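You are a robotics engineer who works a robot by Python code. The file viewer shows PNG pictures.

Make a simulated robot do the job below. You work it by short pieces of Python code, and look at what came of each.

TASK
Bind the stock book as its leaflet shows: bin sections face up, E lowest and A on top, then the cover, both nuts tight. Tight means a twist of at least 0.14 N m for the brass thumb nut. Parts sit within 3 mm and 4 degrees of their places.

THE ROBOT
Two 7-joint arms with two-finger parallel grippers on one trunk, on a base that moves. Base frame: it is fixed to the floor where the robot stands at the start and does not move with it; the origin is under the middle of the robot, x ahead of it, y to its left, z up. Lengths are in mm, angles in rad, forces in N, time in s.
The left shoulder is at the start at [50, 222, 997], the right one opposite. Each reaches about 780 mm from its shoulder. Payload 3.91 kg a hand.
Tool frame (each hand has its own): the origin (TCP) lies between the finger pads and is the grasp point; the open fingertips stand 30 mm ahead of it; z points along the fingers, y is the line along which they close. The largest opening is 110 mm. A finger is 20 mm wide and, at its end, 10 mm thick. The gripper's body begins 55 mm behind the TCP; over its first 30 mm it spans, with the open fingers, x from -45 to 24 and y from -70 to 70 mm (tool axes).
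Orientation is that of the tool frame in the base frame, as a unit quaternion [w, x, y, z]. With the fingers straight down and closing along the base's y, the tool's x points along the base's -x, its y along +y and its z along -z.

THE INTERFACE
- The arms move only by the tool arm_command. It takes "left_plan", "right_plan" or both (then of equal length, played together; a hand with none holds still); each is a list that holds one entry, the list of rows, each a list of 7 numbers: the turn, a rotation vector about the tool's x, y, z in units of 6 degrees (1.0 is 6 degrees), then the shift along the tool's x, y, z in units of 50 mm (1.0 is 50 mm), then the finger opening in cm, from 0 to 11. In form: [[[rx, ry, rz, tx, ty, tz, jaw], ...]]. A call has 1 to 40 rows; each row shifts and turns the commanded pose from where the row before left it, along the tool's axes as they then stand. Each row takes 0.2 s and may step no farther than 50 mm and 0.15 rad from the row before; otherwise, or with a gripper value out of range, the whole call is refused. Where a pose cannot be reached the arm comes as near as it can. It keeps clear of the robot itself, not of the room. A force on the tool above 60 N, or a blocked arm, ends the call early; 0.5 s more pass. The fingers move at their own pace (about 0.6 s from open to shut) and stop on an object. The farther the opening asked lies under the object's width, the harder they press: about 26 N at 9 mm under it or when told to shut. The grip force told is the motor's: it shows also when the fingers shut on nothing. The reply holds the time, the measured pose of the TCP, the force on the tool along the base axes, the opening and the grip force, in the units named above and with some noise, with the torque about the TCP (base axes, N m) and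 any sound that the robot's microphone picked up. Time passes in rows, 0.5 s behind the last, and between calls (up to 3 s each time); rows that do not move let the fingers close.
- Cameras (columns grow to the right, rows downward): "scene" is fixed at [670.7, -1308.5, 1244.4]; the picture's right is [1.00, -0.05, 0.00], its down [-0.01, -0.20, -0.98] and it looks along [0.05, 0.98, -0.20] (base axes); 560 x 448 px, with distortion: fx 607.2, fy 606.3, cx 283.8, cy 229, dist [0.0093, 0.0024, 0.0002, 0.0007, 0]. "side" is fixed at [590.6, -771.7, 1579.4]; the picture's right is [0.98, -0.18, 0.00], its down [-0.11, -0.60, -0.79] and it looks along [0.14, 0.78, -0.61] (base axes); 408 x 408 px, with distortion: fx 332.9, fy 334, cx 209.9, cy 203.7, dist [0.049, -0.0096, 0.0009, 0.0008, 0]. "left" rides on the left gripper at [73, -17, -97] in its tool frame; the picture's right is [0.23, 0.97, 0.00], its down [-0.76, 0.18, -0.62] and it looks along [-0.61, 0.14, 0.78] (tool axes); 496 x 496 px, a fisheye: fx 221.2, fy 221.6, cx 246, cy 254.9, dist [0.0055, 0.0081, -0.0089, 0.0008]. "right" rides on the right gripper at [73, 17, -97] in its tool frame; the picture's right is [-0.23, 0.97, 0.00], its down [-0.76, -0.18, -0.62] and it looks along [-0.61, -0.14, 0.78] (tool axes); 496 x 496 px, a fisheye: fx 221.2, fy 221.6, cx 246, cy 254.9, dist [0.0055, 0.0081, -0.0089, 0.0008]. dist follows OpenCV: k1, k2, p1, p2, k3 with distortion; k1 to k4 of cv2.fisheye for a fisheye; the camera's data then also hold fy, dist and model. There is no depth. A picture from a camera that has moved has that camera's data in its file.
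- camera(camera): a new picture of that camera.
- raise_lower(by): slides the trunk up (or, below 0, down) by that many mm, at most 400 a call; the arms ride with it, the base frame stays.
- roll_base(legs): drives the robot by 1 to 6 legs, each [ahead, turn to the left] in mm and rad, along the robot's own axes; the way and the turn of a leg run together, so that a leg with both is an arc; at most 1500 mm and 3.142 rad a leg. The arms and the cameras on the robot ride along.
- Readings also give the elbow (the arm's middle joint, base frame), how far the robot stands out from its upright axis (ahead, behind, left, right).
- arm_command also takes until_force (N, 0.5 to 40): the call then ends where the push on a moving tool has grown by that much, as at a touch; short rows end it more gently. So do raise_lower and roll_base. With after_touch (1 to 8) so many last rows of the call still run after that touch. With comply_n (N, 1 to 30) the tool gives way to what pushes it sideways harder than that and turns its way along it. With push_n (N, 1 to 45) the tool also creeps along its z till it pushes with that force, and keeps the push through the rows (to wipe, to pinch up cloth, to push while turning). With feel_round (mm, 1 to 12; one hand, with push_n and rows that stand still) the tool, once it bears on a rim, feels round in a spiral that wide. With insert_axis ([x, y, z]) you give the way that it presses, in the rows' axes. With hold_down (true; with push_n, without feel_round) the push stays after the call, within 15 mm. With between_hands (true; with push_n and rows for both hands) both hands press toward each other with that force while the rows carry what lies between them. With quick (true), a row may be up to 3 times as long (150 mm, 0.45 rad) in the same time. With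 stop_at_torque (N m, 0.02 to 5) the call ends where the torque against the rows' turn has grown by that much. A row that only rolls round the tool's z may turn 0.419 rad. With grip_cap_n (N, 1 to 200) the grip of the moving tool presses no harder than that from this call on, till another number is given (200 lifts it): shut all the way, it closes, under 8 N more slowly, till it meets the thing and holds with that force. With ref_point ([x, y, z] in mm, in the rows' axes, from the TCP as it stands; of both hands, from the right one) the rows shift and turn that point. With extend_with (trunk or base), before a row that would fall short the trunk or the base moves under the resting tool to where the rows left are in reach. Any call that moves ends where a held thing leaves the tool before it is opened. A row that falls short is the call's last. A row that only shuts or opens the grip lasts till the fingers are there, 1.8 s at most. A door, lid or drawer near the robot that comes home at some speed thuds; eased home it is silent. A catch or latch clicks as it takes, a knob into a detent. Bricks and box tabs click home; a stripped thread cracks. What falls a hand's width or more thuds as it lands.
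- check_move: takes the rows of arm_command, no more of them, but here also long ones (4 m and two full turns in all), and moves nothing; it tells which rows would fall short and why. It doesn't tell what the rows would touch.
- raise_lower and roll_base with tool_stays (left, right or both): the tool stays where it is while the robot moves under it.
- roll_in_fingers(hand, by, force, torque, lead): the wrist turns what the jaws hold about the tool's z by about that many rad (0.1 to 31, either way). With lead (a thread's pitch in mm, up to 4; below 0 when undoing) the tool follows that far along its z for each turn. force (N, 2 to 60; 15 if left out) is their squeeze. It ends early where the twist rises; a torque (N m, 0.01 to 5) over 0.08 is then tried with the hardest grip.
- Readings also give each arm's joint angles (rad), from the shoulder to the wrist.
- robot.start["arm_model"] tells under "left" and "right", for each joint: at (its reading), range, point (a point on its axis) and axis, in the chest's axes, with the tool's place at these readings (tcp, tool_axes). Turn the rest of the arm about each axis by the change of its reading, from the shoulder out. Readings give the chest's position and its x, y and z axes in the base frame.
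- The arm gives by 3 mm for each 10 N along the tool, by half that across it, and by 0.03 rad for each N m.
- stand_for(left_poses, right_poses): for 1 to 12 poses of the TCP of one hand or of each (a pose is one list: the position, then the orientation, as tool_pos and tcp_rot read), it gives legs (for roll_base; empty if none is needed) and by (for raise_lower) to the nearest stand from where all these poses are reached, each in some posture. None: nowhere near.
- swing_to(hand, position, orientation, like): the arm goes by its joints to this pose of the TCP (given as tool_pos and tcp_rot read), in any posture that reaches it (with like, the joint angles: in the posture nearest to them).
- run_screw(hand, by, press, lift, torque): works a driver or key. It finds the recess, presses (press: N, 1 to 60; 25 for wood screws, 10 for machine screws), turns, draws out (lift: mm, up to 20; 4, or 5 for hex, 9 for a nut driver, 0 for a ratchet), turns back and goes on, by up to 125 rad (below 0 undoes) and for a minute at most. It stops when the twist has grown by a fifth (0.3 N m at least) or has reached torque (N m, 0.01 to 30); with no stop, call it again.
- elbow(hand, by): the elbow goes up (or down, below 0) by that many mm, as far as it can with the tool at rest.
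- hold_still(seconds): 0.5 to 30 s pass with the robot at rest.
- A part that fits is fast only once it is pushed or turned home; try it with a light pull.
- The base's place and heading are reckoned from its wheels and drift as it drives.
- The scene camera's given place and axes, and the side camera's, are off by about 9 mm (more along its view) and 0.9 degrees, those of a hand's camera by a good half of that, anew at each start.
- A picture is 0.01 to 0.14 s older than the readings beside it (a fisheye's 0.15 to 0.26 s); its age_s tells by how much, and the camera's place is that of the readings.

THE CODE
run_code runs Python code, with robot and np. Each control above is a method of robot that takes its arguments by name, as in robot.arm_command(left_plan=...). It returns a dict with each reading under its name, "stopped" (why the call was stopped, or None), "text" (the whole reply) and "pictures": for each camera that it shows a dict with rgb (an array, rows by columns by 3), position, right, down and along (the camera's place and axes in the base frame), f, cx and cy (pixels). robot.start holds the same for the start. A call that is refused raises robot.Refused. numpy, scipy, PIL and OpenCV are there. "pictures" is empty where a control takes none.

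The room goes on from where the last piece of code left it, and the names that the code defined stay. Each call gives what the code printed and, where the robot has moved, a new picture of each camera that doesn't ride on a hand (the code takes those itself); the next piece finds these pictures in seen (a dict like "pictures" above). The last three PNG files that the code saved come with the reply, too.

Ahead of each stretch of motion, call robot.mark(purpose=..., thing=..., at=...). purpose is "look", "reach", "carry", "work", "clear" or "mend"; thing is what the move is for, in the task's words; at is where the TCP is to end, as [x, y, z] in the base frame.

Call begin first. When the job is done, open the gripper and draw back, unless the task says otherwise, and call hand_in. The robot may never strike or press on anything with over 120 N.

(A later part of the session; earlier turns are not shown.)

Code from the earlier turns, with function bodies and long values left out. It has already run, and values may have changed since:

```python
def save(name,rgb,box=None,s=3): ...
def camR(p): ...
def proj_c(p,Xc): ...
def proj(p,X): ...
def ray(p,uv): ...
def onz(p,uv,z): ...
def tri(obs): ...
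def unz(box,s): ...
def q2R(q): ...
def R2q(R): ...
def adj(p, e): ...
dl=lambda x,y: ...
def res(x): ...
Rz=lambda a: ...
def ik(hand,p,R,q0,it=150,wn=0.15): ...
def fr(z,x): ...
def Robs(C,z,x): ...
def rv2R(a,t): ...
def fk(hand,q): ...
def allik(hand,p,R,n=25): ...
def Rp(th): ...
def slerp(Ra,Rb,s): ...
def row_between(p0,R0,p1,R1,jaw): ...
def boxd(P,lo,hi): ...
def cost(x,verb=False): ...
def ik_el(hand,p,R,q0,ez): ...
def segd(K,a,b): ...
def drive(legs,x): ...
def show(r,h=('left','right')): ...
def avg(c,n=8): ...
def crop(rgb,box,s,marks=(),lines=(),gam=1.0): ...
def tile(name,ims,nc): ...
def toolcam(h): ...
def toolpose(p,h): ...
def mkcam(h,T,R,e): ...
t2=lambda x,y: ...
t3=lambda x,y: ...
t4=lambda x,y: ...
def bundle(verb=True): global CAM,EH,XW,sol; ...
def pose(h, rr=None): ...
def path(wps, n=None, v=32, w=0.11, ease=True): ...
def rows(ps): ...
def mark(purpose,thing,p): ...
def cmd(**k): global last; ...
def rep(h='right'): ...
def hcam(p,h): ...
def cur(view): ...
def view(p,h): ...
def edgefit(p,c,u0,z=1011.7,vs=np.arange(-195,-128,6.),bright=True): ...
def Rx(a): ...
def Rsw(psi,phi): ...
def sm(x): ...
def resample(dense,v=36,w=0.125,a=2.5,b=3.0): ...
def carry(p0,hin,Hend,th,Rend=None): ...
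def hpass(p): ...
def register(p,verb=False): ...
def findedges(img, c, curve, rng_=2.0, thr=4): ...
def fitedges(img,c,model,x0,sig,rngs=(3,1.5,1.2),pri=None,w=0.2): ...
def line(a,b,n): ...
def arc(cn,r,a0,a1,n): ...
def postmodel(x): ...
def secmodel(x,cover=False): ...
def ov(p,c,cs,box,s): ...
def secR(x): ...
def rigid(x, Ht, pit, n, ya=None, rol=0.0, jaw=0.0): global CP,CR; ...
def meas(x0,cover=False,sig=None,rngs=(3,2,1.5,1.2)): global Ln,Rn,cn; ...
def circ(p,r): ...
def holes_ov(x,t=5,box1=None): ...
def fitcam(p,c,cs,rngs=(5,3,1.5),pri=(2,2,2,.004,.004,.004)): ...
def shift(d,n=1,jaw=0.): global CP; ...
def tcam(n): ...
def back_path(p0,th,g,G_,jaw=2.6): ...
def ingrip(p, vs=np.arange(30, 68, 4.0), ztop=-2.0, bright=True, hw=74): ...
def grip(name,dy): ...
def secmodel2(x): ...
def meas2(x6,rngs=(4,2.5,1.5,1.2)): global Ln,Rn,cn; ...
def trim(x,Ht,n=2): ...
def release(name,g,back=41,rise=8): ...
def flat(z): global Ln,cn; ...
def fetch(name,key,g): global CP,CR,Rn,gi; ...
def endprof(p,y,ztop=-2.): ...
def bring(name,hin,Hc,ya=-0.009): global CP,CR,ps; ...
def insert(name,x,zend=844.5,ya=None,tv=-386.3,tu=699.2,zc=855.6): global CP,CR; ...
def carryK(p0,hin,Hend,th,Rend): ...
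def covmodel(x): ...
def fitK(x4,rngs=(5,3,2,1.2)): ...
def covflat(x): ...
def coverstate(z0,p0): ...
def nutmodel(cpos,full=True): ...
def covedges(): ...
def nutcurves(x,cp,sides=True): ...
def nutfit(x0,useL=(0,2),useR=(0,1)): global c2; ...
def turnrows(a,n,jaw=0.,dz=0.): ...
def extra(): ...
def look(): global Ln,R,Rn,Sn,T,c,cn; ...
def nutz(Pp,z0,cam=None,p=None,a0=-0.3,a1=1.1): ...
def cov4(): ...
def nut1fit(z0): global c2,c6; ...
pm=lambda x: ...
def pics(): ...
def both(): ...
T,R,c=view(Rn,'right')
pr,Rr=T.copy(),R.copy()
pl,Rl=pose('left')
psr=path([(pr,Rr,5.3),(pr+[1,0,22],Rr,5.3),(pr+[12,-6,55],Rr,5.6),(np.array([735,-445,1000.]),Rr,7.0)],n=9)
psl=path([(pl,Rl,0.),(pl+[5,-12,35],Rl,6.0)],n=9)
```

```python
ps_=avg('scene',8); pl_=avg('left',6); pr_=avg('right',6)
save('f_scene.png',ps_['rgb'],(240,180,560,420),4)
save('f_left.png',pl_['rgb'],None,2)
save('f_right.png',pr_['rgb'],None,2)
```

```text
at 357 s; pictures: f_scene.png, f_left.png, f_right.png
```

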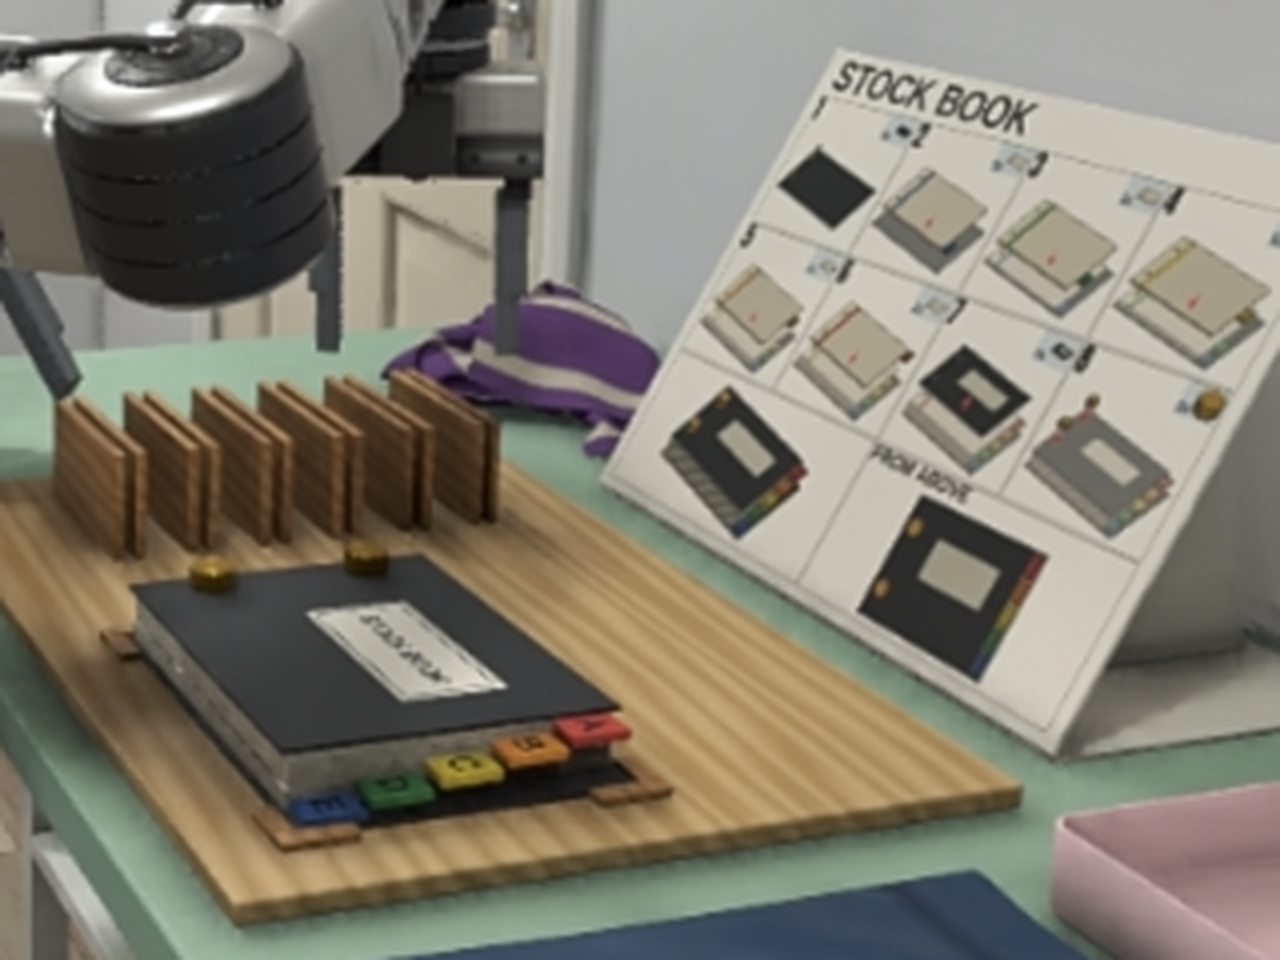

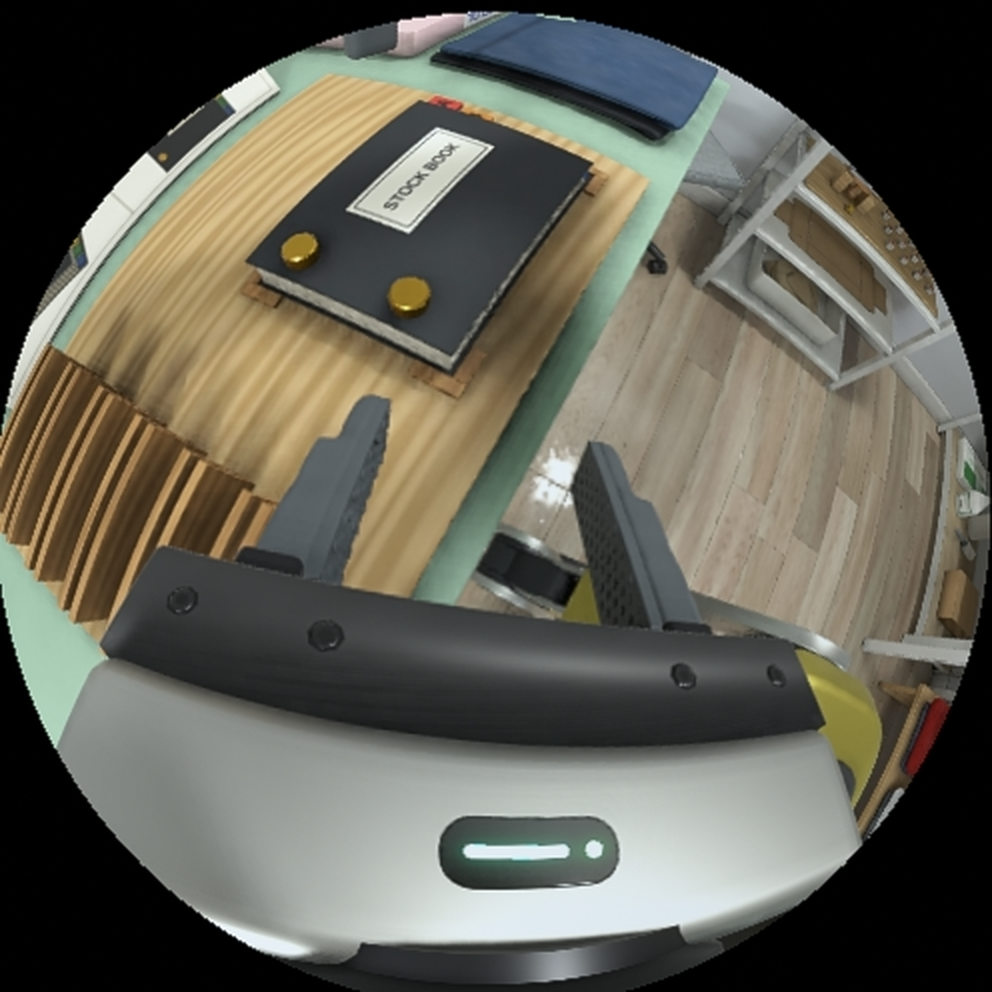

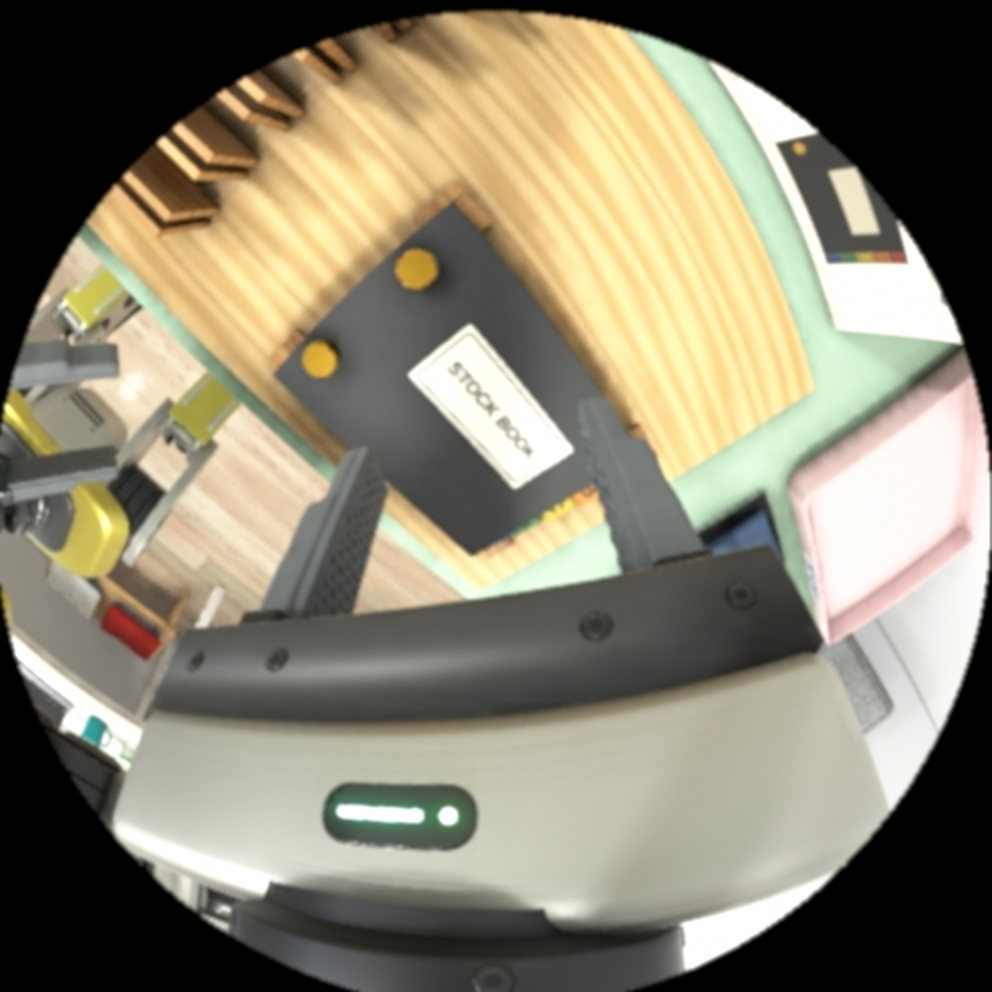

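Request:
hand_in()

```text
Handed in.
```

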